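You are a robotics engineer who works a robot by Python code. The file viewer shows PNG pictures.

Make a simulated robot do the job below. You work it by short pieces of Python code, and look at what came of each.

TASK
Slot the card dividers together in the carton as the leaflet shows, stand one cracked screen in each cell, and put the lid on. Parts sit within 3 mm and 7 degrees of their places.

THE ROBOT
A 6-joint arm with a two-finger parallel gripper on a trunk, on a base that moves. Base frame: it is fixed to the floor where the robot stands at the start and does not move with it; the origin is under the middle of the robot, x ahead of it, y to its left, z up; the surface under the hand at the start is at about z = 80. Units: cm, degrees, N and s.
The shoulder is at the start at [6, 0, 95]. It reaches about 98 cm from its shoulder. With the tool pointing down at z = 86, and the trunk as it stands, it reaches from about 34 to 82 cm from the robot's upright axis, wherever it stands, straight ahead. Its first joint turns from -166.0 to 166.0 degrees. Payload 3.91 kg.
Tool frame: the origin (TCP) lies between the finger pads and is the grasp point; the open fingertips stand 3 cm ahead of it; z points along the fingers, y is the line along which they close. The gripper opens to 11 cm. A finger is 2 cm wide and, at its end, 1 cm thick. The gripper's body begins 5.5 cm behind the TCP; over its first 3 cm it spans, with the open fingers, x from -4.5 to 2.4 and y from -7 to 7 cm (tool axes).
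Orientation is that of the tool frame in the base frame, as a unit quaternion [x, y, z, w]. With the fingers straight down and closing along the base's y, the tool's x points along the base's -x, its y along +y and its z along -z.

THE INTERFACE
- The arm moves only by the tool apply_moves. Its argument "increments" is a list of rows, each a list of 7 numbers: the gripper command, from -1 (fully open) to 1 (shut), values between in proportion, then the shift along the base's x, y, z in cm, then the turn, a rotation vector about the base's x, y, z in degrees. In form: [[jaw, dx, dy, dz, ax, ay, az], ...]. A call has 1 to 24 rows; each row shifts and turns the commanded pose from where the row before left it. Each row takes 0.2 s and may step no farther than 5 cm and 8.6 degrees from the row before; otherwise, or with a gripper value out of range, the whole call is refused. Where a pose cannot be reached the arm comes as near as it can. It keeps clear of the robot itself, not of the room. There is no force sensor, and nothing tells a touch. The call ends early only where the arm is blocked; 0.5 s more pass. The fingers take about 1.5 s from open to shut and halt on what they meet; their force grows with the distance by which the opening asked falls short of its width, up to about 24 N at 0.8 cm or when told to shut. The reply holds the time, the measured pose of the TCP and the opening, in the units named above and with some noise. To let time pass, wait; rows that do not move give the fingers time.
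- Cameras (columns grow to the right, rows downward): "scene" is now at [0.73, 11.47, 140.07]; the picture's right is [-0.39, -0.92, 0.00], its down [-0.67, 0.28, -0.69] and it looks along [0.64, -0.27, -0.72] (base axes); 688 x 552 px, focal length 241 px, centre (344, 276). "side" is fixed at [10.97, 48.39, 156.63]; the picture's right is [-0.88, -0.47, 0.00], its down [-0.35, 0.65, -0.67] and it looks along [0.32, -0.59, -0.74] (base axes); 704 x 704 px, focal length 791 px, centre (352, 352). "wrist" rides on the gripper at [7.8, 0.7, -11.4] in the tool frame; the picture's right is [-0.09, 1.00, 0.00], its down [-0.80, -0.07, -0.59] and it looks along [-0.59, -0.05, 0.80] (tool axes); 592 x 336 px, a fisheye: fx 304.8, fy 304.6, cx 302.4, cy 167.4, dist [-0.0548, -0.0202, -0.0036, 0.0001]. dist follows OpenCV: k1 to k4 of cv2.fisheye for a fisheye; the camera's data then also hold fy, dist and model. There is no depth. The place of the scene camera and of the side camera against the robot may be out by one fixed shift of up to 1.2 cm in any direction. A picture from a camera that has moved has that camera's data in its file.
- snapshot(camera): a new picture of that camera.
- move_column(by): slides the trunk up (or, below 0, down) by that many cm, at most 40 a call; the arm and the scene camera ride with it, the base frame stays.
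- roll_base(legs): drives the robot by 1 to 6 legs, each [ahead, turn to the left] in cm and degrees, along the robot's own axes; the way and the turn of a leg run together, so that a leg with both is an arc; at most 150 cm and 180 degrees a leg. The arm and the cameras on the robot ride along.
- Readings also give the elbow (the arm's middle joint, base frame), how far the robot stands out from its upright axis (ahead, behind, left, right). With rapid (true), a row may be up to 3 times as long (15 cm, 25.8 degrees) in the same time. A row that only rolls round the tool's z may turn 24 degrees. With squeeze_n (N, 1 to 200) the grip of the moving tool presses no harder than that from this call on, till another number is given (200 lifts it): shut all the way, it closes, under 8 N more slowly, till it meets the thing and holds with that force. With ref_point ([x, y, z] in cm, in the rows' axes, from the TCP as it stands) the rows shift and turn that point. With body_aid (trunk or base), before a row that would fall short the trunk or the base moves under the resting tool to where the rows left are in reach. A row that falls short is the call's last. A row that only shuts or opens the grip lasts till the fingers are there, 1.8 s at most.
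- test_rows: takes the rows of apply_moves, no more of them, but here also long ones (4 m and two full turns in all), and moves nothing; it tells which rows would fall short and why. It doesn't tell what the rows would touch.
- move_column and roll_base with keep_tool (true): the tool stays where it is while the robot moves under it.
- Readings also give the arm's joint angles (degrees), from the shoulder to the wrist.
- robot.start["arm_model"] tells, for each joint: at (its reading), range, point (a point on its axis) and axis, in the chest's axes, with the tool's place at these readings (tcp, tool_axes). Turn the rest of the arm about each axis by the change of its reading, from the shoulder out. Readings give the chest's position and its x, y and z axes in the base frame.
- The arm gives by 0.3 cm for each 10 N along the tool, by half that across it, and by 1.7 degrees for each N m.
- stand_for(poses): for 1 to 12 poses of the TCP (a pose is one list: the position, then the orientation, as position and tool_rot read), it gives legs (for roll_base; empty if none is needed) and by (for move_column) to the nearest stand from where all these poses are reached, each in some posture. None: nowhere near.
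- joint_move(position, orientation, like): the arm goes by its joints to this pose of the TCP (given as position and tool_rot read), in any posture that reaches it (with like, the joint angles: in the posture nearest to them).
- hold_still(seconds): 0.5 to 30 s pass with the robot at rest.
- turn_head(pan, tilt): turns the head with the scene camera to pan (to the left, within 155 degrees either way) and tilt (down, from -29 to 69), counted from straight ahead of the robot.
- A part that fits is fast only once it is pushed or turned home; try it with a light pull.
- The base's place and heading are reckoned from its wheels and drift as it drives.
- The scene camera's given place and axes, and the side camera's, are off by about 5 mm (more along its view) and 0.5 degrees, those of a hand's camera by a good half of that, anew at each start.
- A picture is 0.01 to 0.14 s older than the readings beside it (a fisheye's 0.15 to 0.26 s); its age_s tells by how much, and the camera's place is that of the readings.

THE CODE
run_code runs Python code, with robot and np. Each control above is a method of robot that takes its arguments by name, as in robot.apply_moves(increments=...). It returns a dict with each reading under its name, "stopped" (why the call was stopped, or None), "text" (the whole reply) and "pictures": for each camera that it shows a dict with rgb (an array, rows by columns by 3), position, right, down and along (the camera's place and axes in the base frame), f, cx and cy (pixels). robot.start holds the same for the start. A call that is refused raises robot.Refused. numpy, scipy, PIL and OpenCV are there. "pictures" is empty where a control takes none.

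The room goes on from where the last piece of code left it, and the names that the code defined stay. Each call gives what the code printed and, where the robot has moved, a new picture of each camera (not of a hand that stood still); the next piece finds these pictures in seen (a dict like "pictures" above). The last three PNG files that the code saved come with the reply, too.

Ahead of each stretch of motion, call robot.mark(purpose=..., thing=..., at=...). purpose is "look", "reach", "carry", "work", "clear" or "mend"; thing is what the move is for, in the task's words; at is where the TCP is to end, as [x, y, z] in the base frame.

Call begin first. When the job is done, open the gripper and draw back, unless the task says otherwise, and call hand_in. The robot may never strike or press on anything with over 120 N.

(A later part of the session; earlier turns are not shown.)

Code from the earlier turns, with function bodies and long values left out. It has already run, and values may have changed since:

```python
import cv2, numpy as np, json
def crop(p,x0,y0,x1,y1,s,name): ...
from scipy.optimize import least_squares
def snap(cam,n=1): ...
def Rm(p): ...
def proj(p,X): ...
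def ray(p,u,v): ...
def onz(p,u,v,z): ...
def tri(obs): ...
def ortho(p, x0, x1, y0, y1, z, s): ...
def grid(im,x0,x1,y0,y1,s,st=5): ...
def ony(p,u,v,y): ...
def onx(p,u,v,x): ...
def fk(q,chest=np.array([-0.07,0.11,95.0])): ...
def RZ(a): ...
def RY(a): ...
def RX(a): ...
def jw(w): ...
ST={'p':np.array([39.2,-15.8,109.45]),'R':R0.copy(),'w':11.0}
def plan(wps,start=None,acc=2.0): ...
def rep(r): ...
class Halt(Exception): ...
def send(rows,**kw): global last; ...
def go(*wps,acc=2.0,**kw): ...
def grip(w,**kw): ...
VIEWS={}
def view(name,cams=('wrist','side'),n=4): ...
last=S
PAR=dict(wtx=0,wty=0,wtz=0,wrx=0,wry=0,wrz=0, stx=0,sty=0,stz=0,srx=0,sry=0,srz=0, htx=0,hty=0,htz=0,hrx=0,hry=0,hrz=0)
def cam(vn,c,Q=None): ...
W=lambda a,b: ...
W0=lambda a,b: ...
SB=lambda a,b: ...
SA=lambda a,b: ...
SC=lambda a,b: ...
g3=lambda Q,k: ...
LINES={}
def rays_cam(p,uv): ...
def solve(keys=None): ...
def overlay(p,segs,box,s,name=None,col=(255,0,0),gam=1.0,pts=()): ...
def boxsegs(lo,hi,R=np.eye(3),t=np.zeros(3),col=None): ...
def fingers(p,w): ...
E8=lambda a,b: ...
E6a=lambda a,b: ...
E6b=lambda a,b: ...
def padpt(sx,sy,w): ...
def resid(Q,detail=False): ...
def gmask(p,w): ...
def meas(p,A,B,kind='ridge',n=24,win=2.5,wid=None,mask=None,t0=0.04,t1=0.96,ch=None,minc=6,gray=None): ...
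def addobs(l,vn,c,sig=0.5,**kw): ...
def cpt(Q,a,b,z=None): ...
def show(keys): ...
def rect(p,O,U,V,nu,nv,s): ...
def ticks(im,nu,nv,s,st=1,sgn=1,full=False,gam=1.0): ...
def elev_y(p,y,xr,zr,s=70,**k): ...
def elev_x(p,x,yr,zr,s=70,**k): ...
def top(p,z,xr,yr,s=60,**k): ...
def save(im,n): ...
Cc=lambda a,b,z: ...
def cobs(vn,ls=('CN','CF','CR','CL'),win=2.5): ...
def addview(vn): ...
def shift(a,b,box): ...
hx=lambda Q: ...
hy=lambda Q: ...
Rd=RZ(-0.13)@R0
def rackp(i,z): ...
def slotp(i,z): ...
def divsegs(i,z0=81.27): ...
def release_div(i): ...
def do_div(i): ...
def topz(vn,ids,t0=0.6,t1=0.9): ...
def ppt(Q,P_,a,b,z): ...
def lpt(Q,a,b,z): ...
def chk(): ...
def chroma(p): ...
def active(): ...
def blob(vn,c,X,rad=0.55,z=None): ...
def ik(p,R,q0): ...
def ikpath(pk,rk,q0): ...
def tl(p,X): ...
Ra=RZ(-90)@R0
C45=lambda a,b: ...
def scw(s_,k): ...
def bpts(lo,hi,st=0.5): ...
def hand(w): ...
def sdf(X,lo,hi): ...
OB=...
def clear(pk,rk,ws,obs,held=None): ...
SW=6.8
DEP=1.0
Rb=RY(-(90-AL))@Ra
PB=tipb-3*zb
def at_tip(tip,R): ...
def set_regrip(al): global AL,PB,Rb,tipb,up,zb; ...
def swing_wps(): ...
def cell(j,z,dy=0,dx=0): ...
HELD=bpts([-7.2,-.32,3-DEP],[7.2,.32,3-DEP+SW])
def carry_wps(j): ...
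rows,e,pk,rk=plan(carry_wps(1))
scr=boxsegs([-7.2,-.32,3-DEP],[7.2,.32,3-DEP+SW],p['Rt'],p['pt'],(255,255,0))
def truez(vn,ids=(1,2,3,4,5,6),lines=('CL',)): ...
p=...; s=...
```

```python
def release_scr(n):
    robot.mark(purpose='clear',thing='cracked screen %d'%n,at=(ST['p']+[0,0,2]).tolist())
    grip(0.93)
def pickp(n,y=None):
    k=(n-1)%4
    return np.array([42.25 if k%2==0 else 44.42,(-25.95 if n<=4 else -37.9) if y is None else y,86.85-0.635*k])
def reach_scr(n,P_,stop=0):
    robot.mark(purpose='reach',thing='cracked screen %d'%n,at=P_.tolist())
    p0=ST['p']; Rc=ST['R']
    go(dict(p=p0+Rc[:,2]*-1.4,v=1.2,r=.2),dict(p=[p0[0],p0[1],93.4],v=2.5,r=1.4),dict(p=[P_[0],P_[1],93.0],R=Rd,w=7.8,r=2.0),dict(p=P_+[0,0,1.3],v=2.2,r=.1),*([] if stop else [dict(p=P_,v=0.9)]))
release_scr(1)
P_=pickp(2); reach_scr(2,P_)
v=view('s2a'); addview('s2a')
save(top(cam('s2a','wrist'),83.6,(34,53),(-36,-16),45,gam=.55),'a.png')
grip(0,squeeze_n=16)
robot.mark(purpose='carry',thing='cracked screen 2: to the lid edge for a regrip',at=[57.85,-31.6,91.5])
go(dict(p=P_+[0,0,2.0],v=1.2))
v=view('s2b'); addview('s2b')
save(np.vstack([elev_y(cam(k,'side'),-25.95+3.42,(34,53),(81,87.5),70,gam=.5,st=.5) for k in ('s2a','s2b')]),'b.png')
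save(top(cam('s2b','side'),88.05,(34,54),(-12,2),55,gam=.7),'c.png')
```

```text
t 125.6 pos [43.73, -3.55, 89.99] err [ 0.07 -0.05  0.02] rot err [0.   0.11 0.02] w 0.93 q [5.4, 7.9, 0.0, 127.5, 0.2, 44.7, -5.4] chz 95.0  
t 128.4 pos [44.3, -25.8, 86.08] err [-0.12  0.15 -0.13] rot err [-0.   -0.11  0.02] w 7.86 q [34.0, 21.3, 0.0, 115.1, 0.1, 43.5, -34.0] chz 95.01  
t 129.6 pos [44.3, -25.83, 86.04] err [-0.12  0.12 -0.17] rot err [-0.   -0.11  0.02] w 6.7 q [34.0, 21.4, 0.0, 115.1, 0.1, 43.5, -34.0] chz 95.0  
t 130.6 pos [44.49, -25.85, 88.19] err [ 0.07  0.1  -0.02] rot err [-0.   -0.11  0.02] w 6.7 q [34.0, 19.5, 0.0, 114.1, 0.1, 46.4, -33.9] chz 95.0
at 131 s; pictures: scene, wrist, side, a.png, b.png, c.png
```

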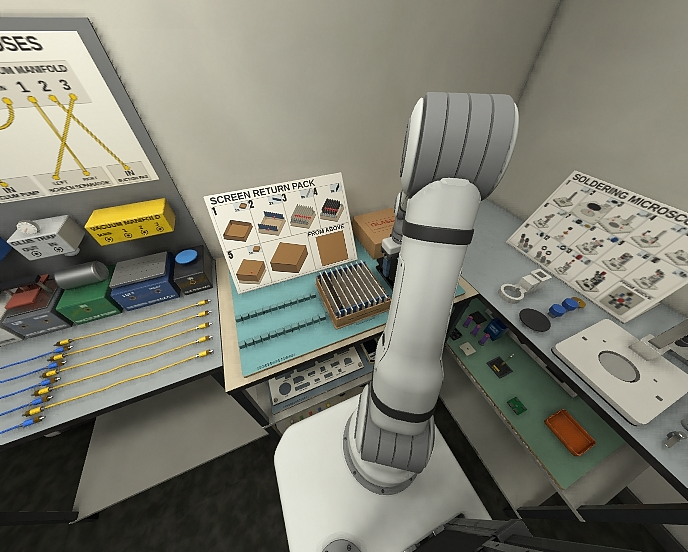

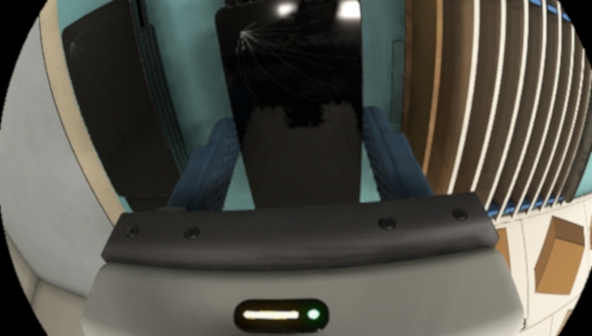

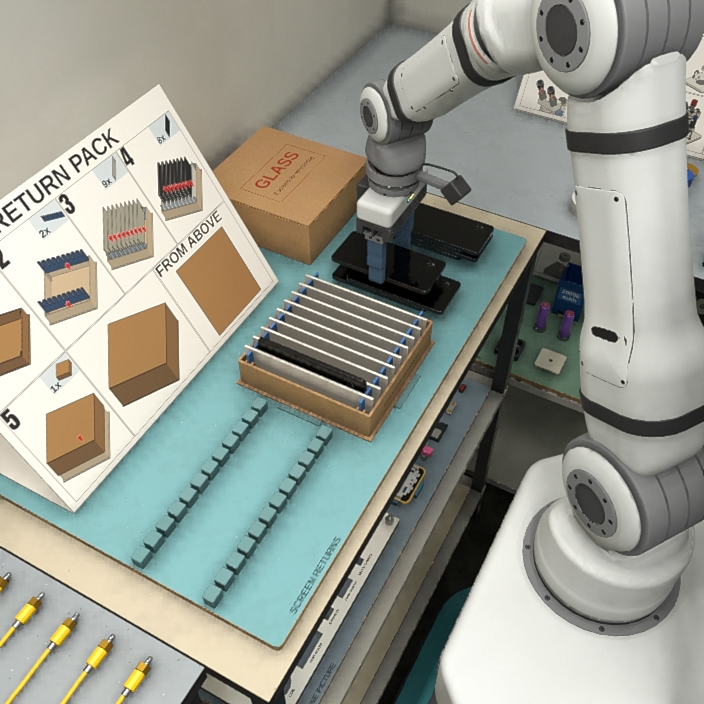

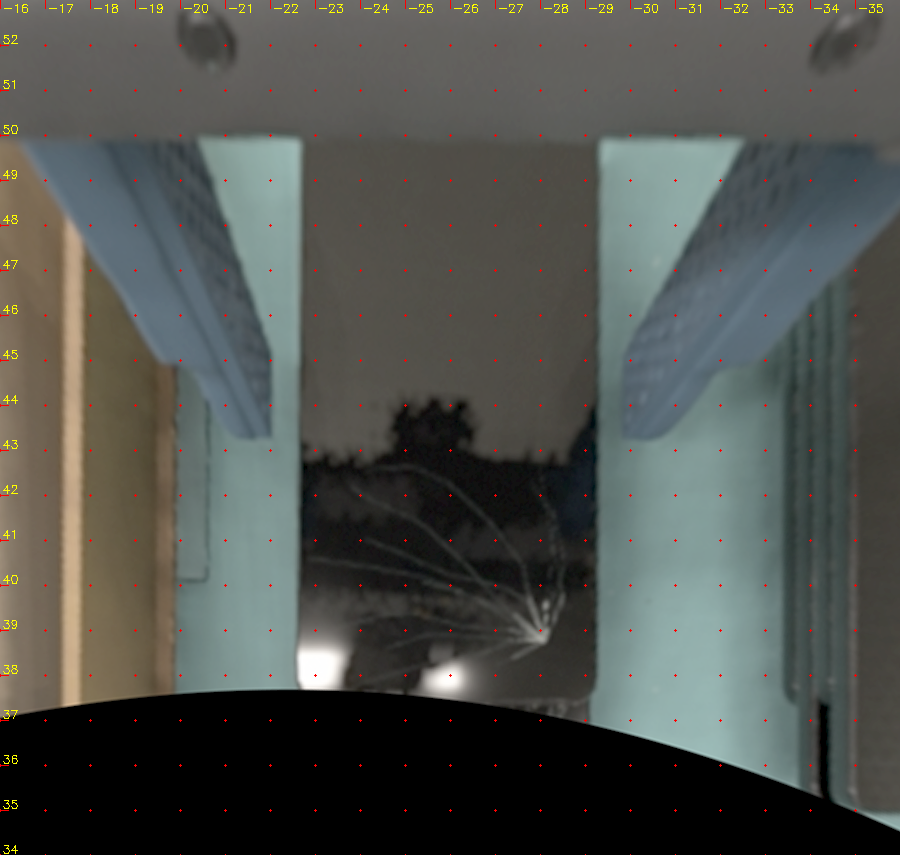

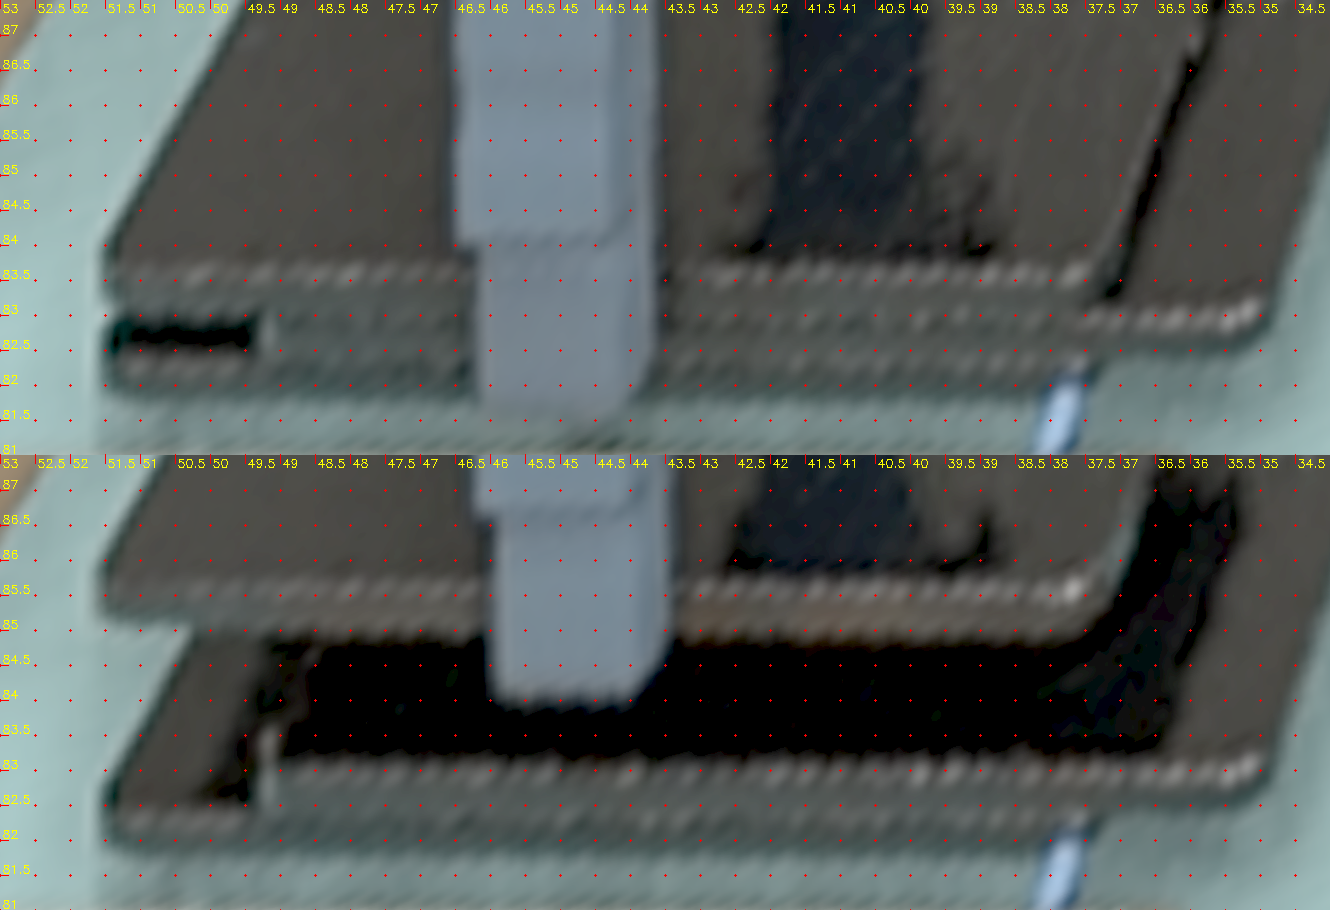

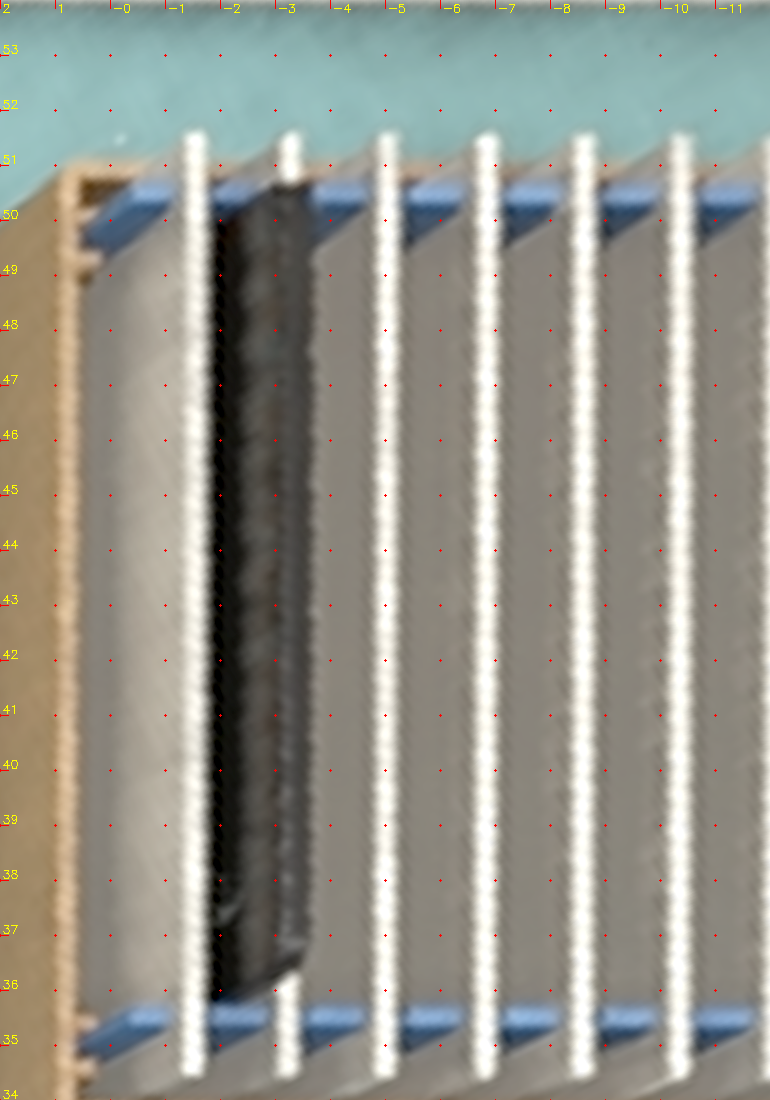

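```python
RG=np.array([57.85,-31.6]); set_regrip(6.5)
TIL=1.8; Rt_=RX(TIL)@Rd
def cellt(j,z,dx=-.07,dy=0.0): return cell(j,z,dy=dy-8.8*np.sin(np.radians(TIL)),dx=dx)
def carry_wps(j): return [dict(p=PB+[-0.5,0,5.2],v=3,r=3.0),dict(p=cellt(j,100.2),R=Rt_,r=2.0),dict(p=cellt(j,96.0),v=1.8)]
for j in (2,8):
    ob=dict(OB,scrs=([36.4,cell(j-1,0)[1]-.35,81],[51,-3.1,88.1]))
    rows,e,pk,rk=plan(carry_wps(j),start=dict(p=PB,R=Rb,w=0)); print(j,len(rows),clear(pk[1:-3],rk[1:-3],[.6]*len(pk),ob,HELD))
def to_lid(n,mark=True):
    if mark: robot.mark(purpose='carry',thing='cracked screen %d: to the lid edge for a regrip'%n,at=[RG[0],RG[1],91.5])
    p0=ST['p']
    go(dict(p=[p0[0],p0[1],94.0],r=2.0,v=3),dict(p=[RG[0],RG[1],93.8],R=Ra,r=1.2),dict(p=[RG[0],RG[1],92.1],v=1.2,r=.1),dict(p=[RG[0],RG[1],91.5],v=.6))
    assert 6.5<last['width']<6.9
    view('s%dg'%n,n=2); addview('s%dg'%n)
def regrip(n):
    grip(7.7)
    robot.mark(purpose='reach',thing='cracked screen %d: regrip by its long edge'%n,at=PB.tolist())
    go(*swing_wps())
    view('s%dh'%n,n=2); addview('s%dh'%n)
    grip(0,squeeze_n=16); assert 0.45<last['width']<0.8
def to_cell(n):
    robot.mark(purpose='carry',thing='cracked screen %d'%n,at=cellt(n,90.1).tolist())
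    go(*carry_wps(n)); assert 0.45<last['width']<0.8
    view('s%dj'%n,n=3); addview('s%dj'%n)
to_lid(2,False); regrip(2); to_cell(2)
def hoverpic(n):
    p=cam('s%dj'%n,'wrist'); s=cam('s%dj'%n,'side')
    im=ticks(rect(s,p['pt']+p['Rt']@[0,.32,0],p['Rt'][:,0],-p['Rt'][:,2],(-9,9),(-11,0),70),(-9,9),(-11,0),70,gam=.7,st=.5)
    return im
save(np.vstack([hoverpic(1)[70:720],hoverpic(2)[70:720]]),'a.png')
```

```text
2 19 {('fing', 'lid'): (1.23, 0), ('held', 'lid'): (1.25, 0)}
8 19 {('fing', 'lid'): (1.23, 0), ('held', 'lid'): (1.24, 0), ('held', 'scrs'): (1.21, 11)}
t 134.5 pos [57.98, -31.68, 91.44] err [ 0.13 -0.08 -0.06] rot err [-0.24  0.08 -0.  ] w 6.7 q [31.2, 35.2, 0.0, 82.0, -0.2, 62.7, 58.8] chz 95.01  
t 135.1 pos [57.94, -31.65, 91.4] err [ 0.09 -0.05 -0.1 ] rot err [-0.24  0.08 -0.  ] w 7.72 q [31.2, 35.2, 0.0, 82.1, -0.1, 62.6, 58.8] chz 95.0  
t 138.4 pos [52.61, -31.48, 89.48] err [ 0.02  0.12 -0.13] rot err [-0.3  -0.14 -0.27] w 3.48 q [50.0, 34.6, 0.0, 127.2, 127.1, 72.1, -75.7] chz 95.01  
t 140.1 pos [52.64, -31.5, 89.45] err [ 0.05  0.1  -0.16] rot err [-0.18 -0.14 -0.16] w 0.57 q [50.0, 34.7, 0.0, 127.1, 127.1, 72.2, -75.6] chz 95.01  
t 144.5 pos [43.74, -5.56, 95.87] err [ 0.09  0.01 -0.13] rot err [ 0.15 -0.12  0.01] w 0.57 q [9.5, 3.0, 0.0, 122.4, 2.5, 54.8, -10.8] chz 95.0
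at 145 s; pictures: scene, wrist, side, a.png
```

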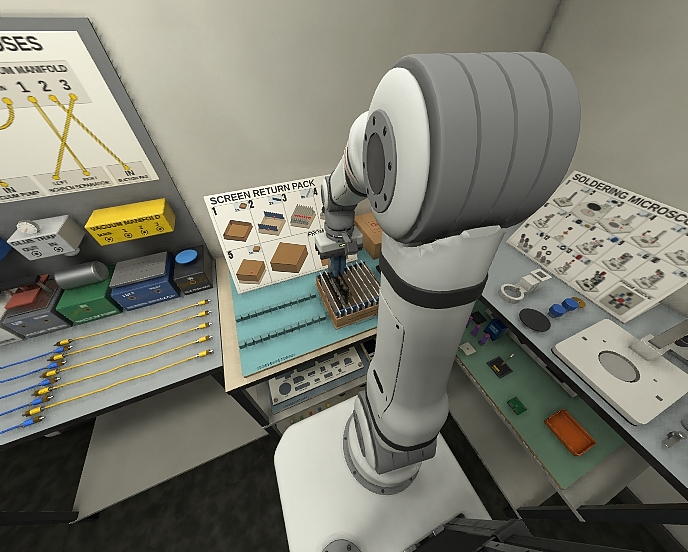

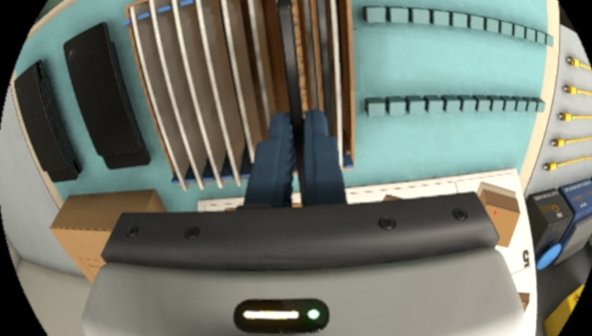

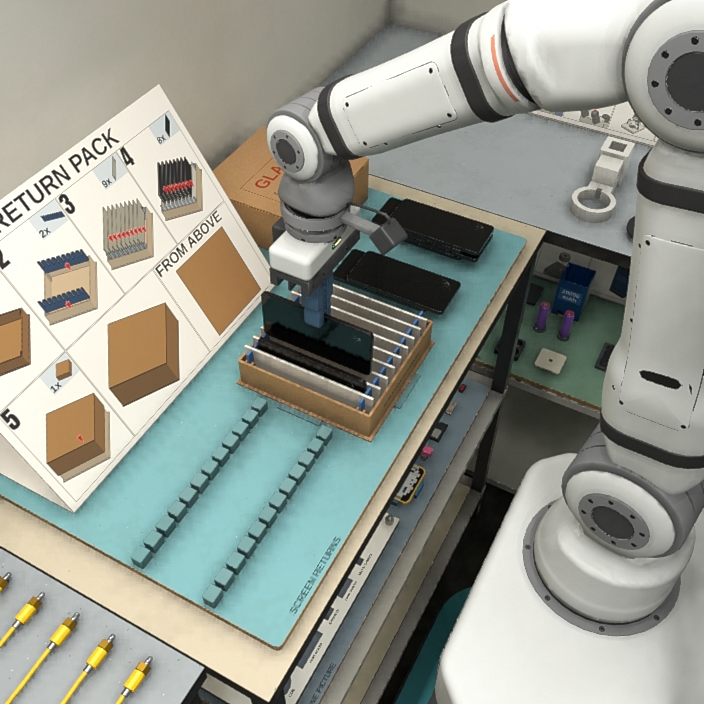

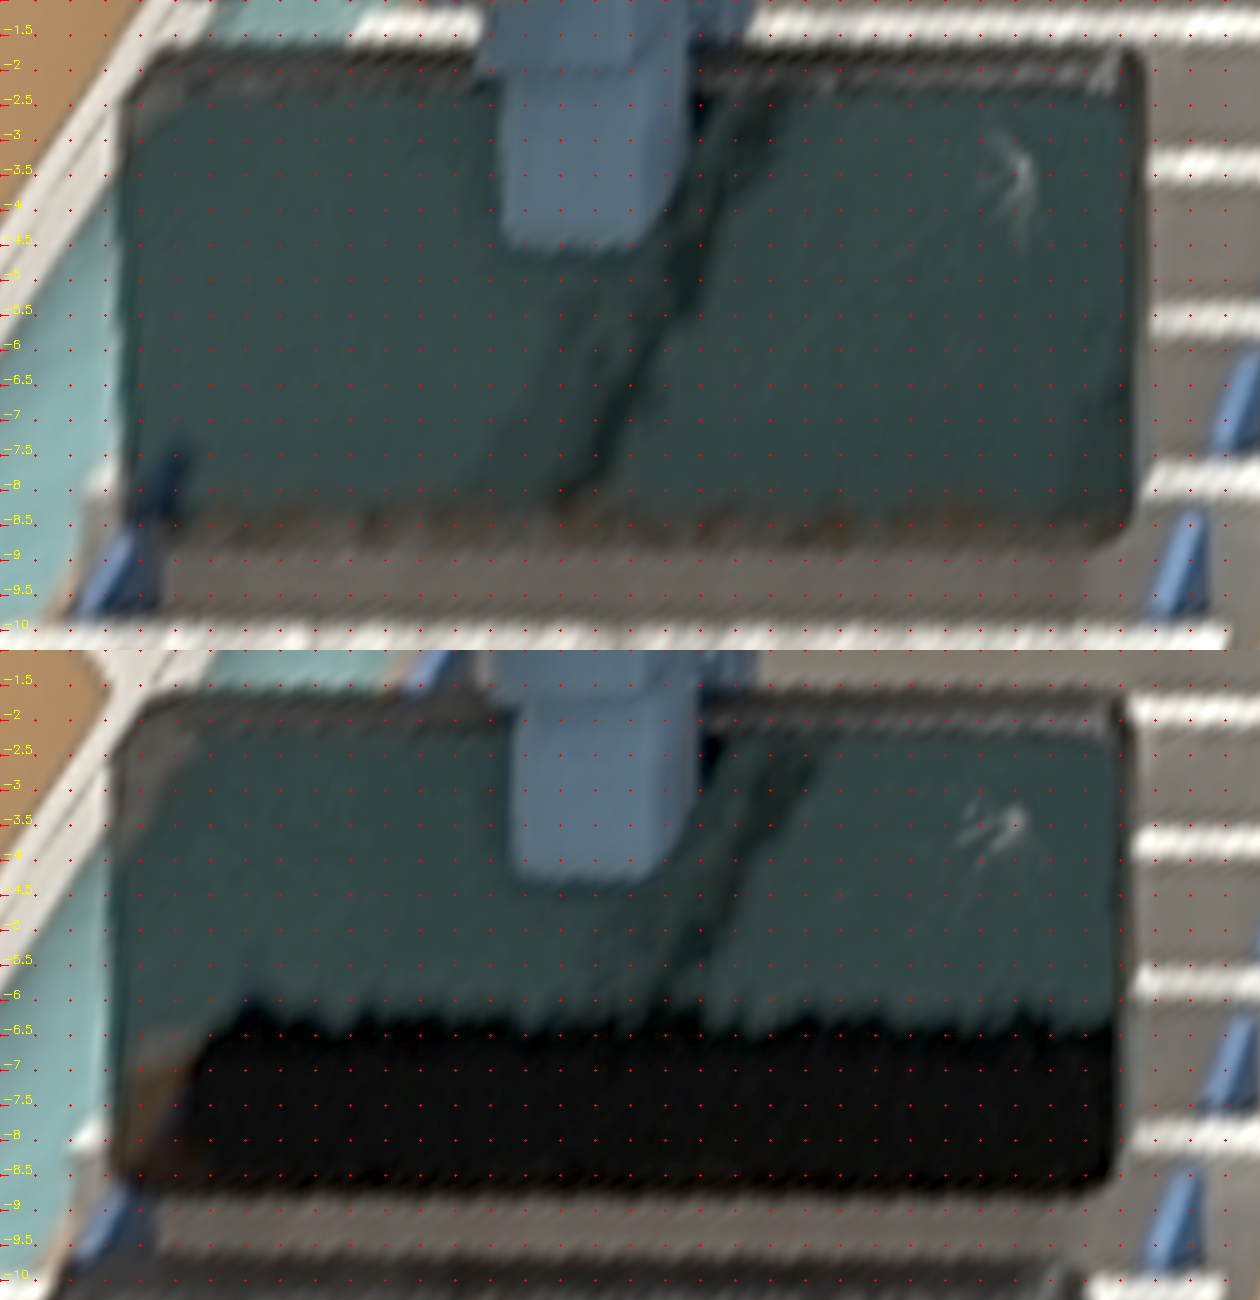

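```python
def handoff(vn,ids):
    p=cam(vn,'wrist'); mk=gmask(p,1.0); O=[]
    for i in ids:
        A,B=Cc(-7,(i-5)*1.8+.02,86.6),Cc(7,(i-5)*1.8+.02,86.6)
        uv,_=meas(p,A,B,wid=[0,.3,0],win=3,mask=mk,minc=10)
        if len(uv)>3: O.append((A,B,rays_cam(p,uv)@Rm(p)))
    for l,t0,t1 in [('CL',.15,.85)]:
        A,B=LINES[l](PAR); uv,_=meas(p,A,B,wid=[0,.3,0],win=3,mask=mk,ch=[1,0,0],t0=t0,t1=t1)
        if len(uv)>3: O.append((A,B,rays_cam(p,uv)@Rm(p)))
    def f(x): 
        c=p['position']+[0,x[0],x[1]]
        return np.r_[np.concatenate([r@(n/np.linalg.norm(n))*305/np.sqrt(len(r)) for A,B,r in O for n in [np.cross(A-c,B-c)]]),x[1]/0.4]
    s_=least_squares(f,[0,0],loss='soft_l1'); return s_.x,len(O)
def scr_x(vn,dy):
    p=cam(vn,'wrist'); s=cam(vn,'side'); out=[]
    for tx,ty,kind in [(-7.2,.25,'0'),(7.2,-.25,'0')]:
        A=p['pt']+[0,dy,0]+p['Rt']@[tx,ty,3.0]; B=p['pt']+[0,dy,0]+p['Rt']@[tx,ty,7.5]
        g=np.sqrt(np.clip(s['f32'].mean(2),0,110))*10
        uv,_=meas(s,A,B,kind=kind,win=4,n=12,gray=g,minc=5)
        xs=[ony(s,u,v,(A[1]+B[1])/2)[0] for u,v in uv]; out.append((round(float(np.median(xs)),2),round(float(np.std(xs)),2),len(xs)))
    return (out[0][0]+out[1][0])/2,out
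for vn in ['s1j','s2j']:
    o,n_=handoff(vn,range(1,10)); print(vn,o,n_,scr_x(vn,o[0]),VIEWS[vn]['cmd']['p'])
s=cam('s2b','side')
save(np.vstack([top(s,86.6,(34,38),(-19,0),70,st=.5),top(s,86.6,(49.5,53.5),(-19,0),70,st=.5)]),'a.png')
```

```text
s1j [0.12 0.05] 9 (43.76, [(50.97, 0.04, 12), (36.55, 0.09, 12)]) [43.73 -3.5  96.  ]
s2j [ 0.03 -0.18] 9 (43.93, [(51.13, 0.03, 12), (36.73, 0.1, 11)]) [43.65 -5.57 96.  ]
at 145 s; pictures: a.png
```

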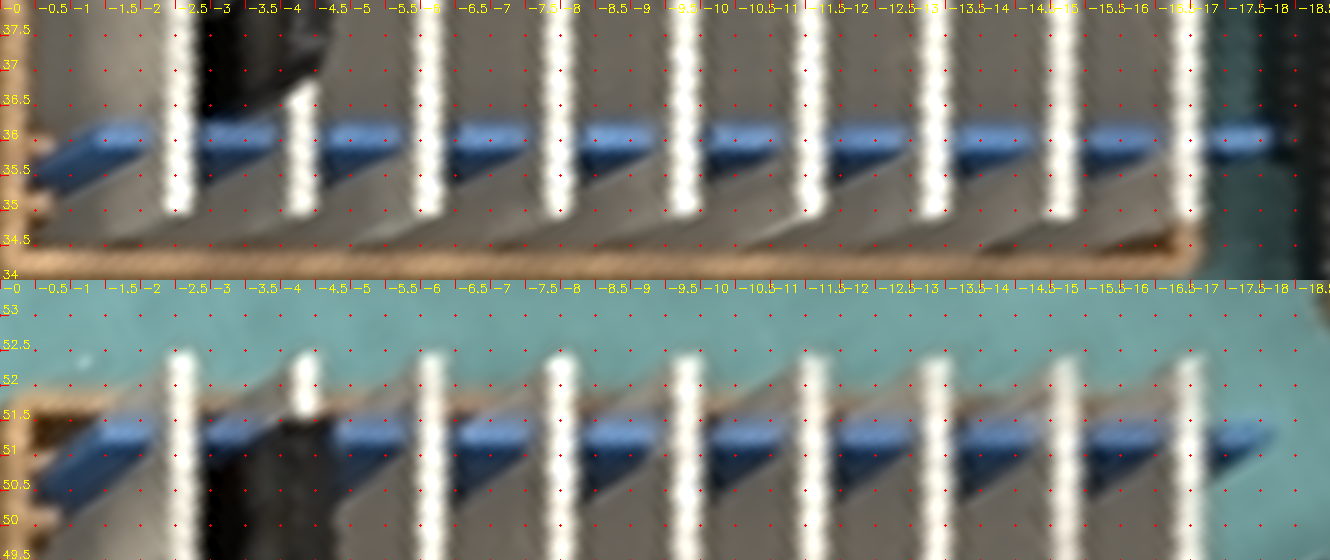

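```python
def insert(n):
    vn='s%dj'%n; o,k=handoff(vn,range(1,min(9,10-n)+1)); xc,det=scr_x(vn,o[0])
    ex=xc-(43.68+(6.3-1.8*(n-1))*0.002); print('hand off',o,k,'screen centre',xc,det,'ex',round(ex,2))
    assert abs(ex)<0.7 and abs(o[0])<0.3 and abs(det[0][0]-det[1][0]-14.41)<0.2
    dx=-.07-ex; dy=-0.5*o[0]
    go(dict(p=cellt(n,95.75,dx,dy),v=0.5,r=.1),dict(p=cellt(n,95.0,dx,dy),v=0.7,r=.1),dict(p=cellt(n,91.6,dx,dy),v=1.5,r=.1),dict(p=cellt(n,89.97,dx,dy),v=0.6))
    vn='s%dk'%n; view(vn,n=3); addview(vn); o,k=handoff(vn,range(1,min(9,10-n)+1)); print('final off',o,k)
    return o
insert(2)
def cellpic(n):
    p=cam('s%dk'%n,'wrist'); y=cell(n,0)[1]
    return top(p,88.05,(37,43.5),(y-3.5,y+4),120,gam=.6,st=.5)
save(cellpic(2),'a.png')
crop(VIEWS['s2k']['side'],240,290,400,410,8,'b.png')
```

```text
hand off [ 0.04 -0.15] 8 screen centre 43.925 [(51.12, 0.03, 12), (36.73, 0.12, 12)] ex 0.24
t 146.4 pos [43.43, -5.62, 90.01] err [ 0.01 -0.03  0.04] rot err [ 0.15 -0.23  0.01] w 0.57 q [9.6, 7.9, 0.0, 127.3, 2.8, 45.0, -11.4] chz 95.02  
final off [-0.   -0.03] 9
at 146 s; pictures: scene, wrist, side, a.png, b.png
```

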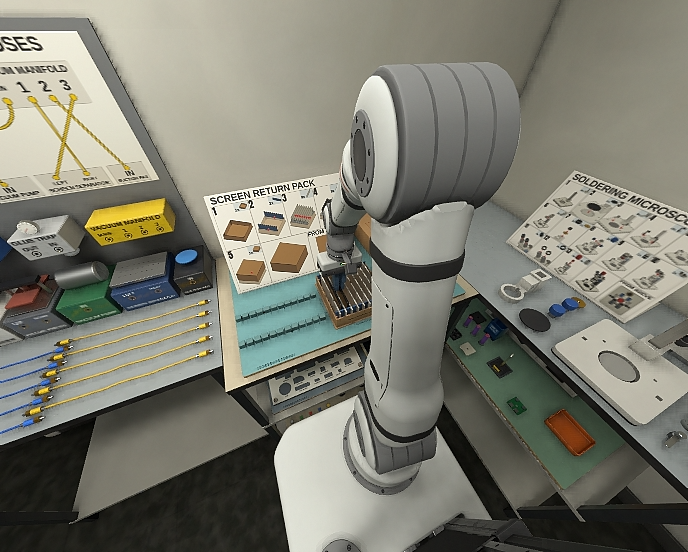

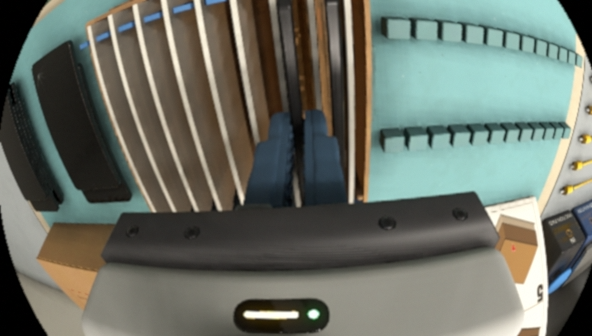

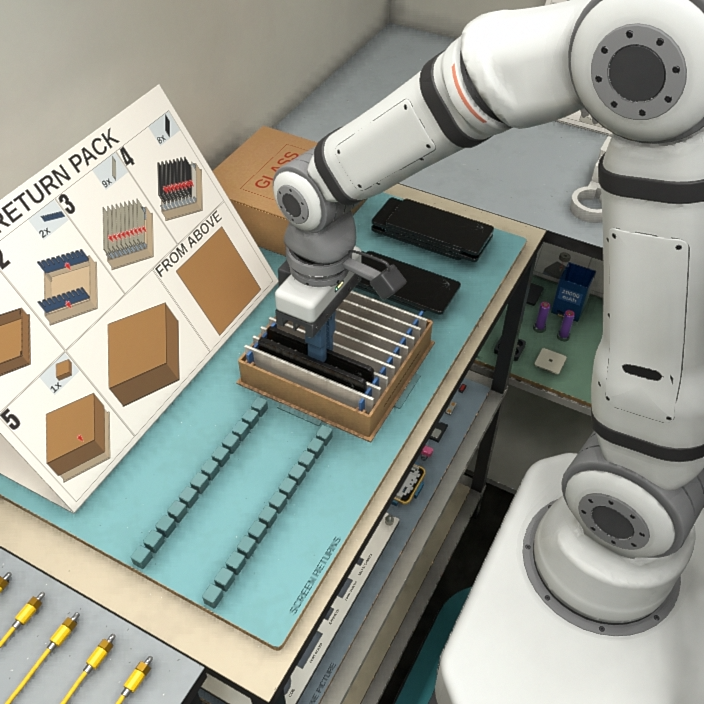

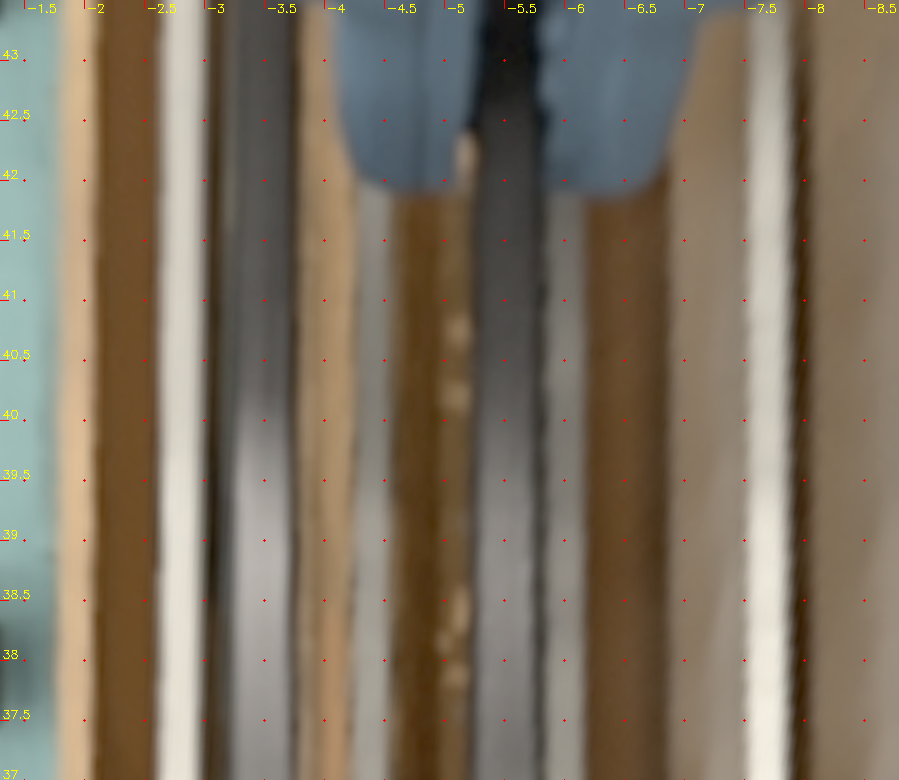

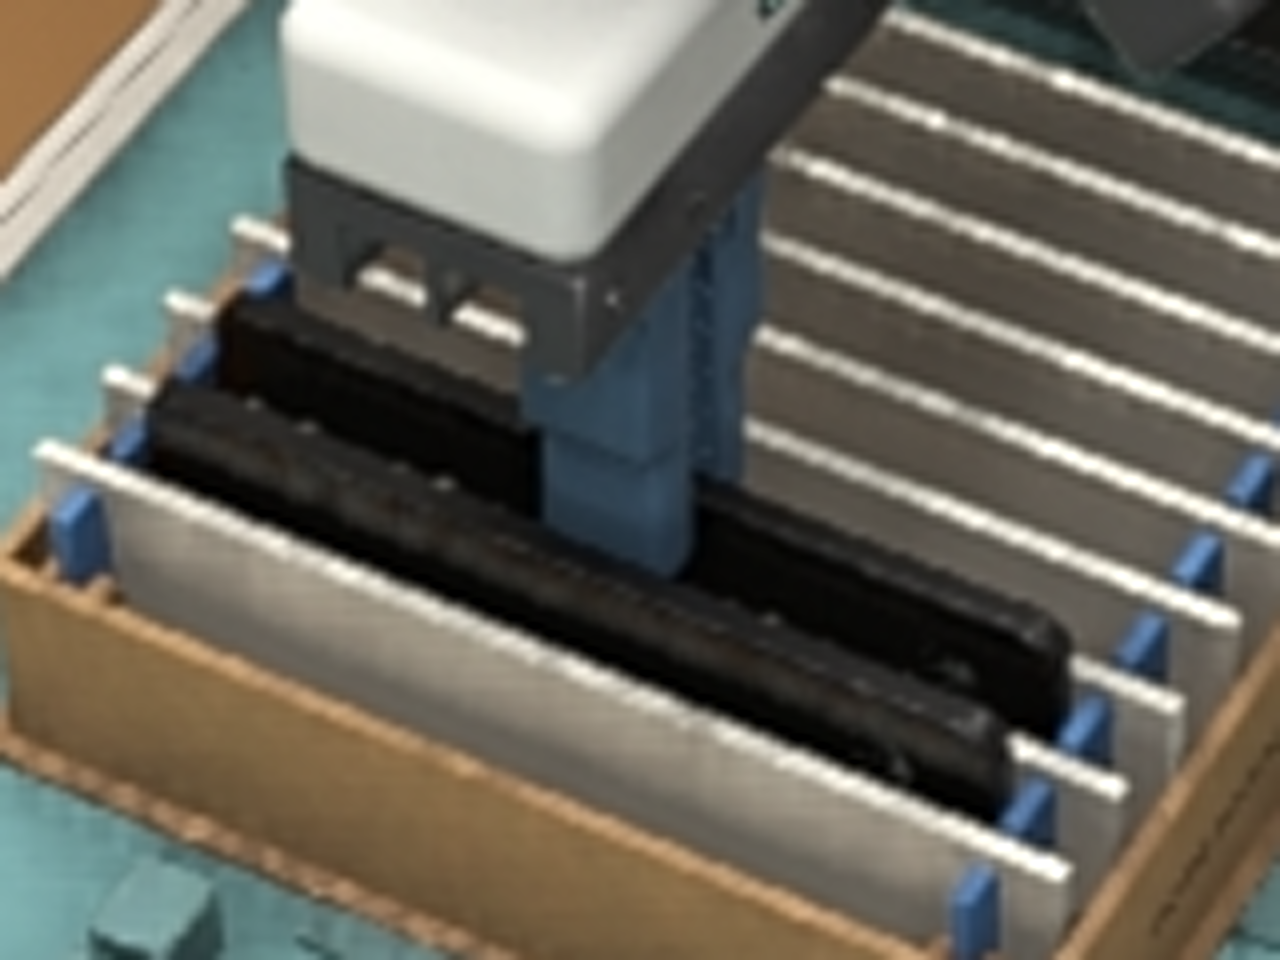

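```python
def insert(n):
    vn='s%dj'%n; o,k=handoff(vn,range(1,min(9,10-n)+1)); xc,det=scr_x(vn,o[0])
    ex=xc-(43.68+(6.3-1.8*(n-1))*0.002); print('hand off',o,k,'screen centre',xc,det,'ex',round(ex,2))
    assert abs(ex)<0.7 and abs(o[0])<0.3 and abs(det[0][0]-det[1][0]-14.41)<0.2
    dx=-.07-ex; dy=-0.5*o[0]
    go(dict(p=cellt(n,95.75,dx,dy),v=0.5,r=.1),dict(p=cellt(n,95.0,dx,dy),v=0.7,r=.1),dict(p=cellt(n,91.6,dx,dy),v=1.5,r=.1),dict(p=cellt(n,89.92,dx,dy),v=0.6))
    vn='s%dk'%n; view(vn,n=3); addview(vn); o,k=handoff(vn,range(1,min(9,10-n)+1)); print('final off',o,k)
    assert o[1]<0.35
def pick(n,P_):
    reach_scr(n,P_); view('s%da'%n,n=2); addview('s%da'%n)
    grip(0,squeeze_n=16); assert 6.5<last['width']<6.9
release_scr(2)
pick(3,pickp(3)); to_lid(3); regrip(3); to_cell(3); insert(3)
save(cellpic(3),'a.png')
save(top(cam('s3a','wrist'),82.97,(34,53),(-44,-16),45,gam=.55),'b.png')
```

```text
t 147.2 pos [43.59, -5.73, 89.78] err [ 0.17 -0.14 -0.19] rot err [ 0.15 -0.23  0.01] w 0.97 q [9.5, 8.1, 0.0, 127.4, 2.8, 44.6, -11.4] chz 95.0  
t 150.0 pos [42.35, -25.91, 85.43] err [ 0.1   0.04 -0.15] rot err [0.23 0.11 0.02] w 7.77 q [35.6, 20.4, 0.0, 118.3, 0.3, 41.5, -35.8] chz 95.01  
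t 151.0 pos [42.38, -25.9, 85.47] err [ 0.13  0.05 -0.11] rot err [0.23 0.11 0.02] w 6.73 q [35.6, 20.4, 0.0, 118.2, 0.3, 41.6, -35.8] chz 95.0  
t 154.9 pos [57.99, -31.64, 91.41] err [ 0.14 -0.04 -0.09] rot err [0.   0.   0.16] w 6.73 q [31.3, 35.2, 0.0, 82.2, 0.0, 62.5, 58.5] chz 95.01  
t 155.7 pos [57.97, -31.66, 91.4] err [ 0.12 -0.06 -0.1 ] rot err [-0.   -0.16  0.16] w 7.68 q [31.4, 35.3, 0.0, 82.2, 0.1, 62.4, 58.5] chz 95.01  
t 159.0 pos [52.7, -31.7, 89.43] err [ 0.11 -0.1  -0.18] rot err [-0.05 -0.14  0.17] w 3.48 q [50.4, 34.9, 0.0, 126.8, 126.3, 72.5, -75.3] chz 95.0  
t 160.8 pos [52.74, -31.65, 89.42] err [ 0.15 -0.05 -0.19] rot err [ 0.05 -0.14 -0.17] w 0.56 q [50.2, 34.8, 0.0, 127.0, 126.9, 72.4, -75.5] chz 95.01  
t 165.2 pos [43.77, -7.46, 95.76] err [ 0.12 -0.09 -0.24] rot err [ 0.38 -0.23 -0.22] w 0.56 q [12.1, 3.5, 0.0, 122.0, 2.5, 54.9, -13.4] chz 95.0  
hand off [ 0.1  -0.23] 7 screen centre 43.59 [(50.69, 0.03, 12), (36.49, 0.14, 12)] ex -0.1
Traceback (most recent call last):
  File "code52", line 14, in <module>
    pick(3,pickp(3)); to_lid(3); regrip(3); to_cell(3); insert(3)
                                                        ~~~~~~^^^
  File "code52", line 5, in insert
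    assert abs(ex)<0.7 and abs(o[0])<0.3 and abs(det[0][0]-det[1][0]-14.41)<0.2
           ^^^^^^^^^^^^^^^^^^^^^^^^^^^^^^^^^^^^^^^^^^^^^^^^^^^^^^^^^^^^^^^^^^^^
AssertionError
at 165 s; pictures: scene, wrist, side
```

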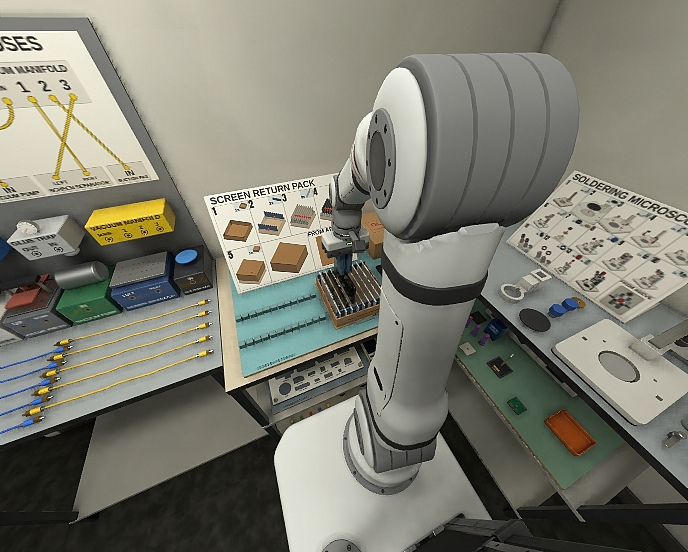

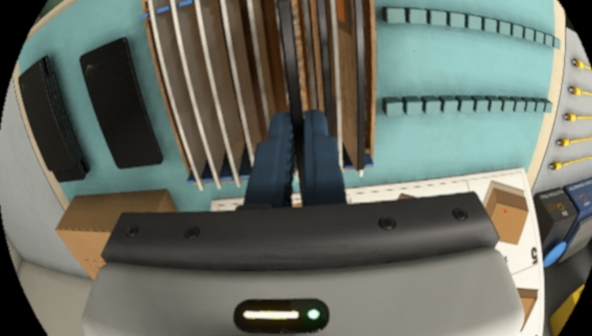

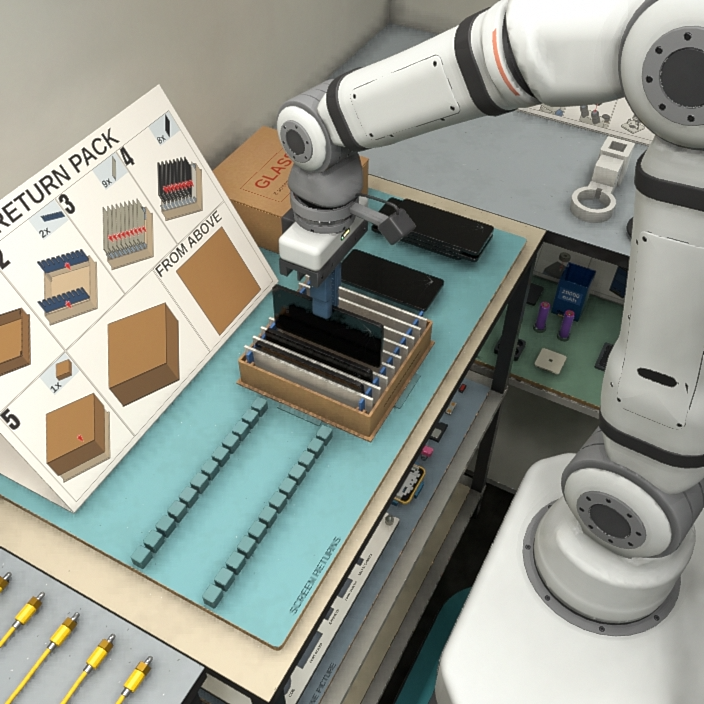

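```python
save(np.vstack([hoverpic(2)[70:720],hoverpic(3)[70:720]]),'a.png')
p=cam('s3j','wrist')
save(top(p,88.05,(37,52),(-12,0),80,gam=.6,st=.5),'b.png')
save(top(cam('s3a','wrist'),82.97,(34,53),(-44,-16),45,gam=.55),'c.png')
```

```text
at 165 s; pictures: a.png, b.png, c.png
```

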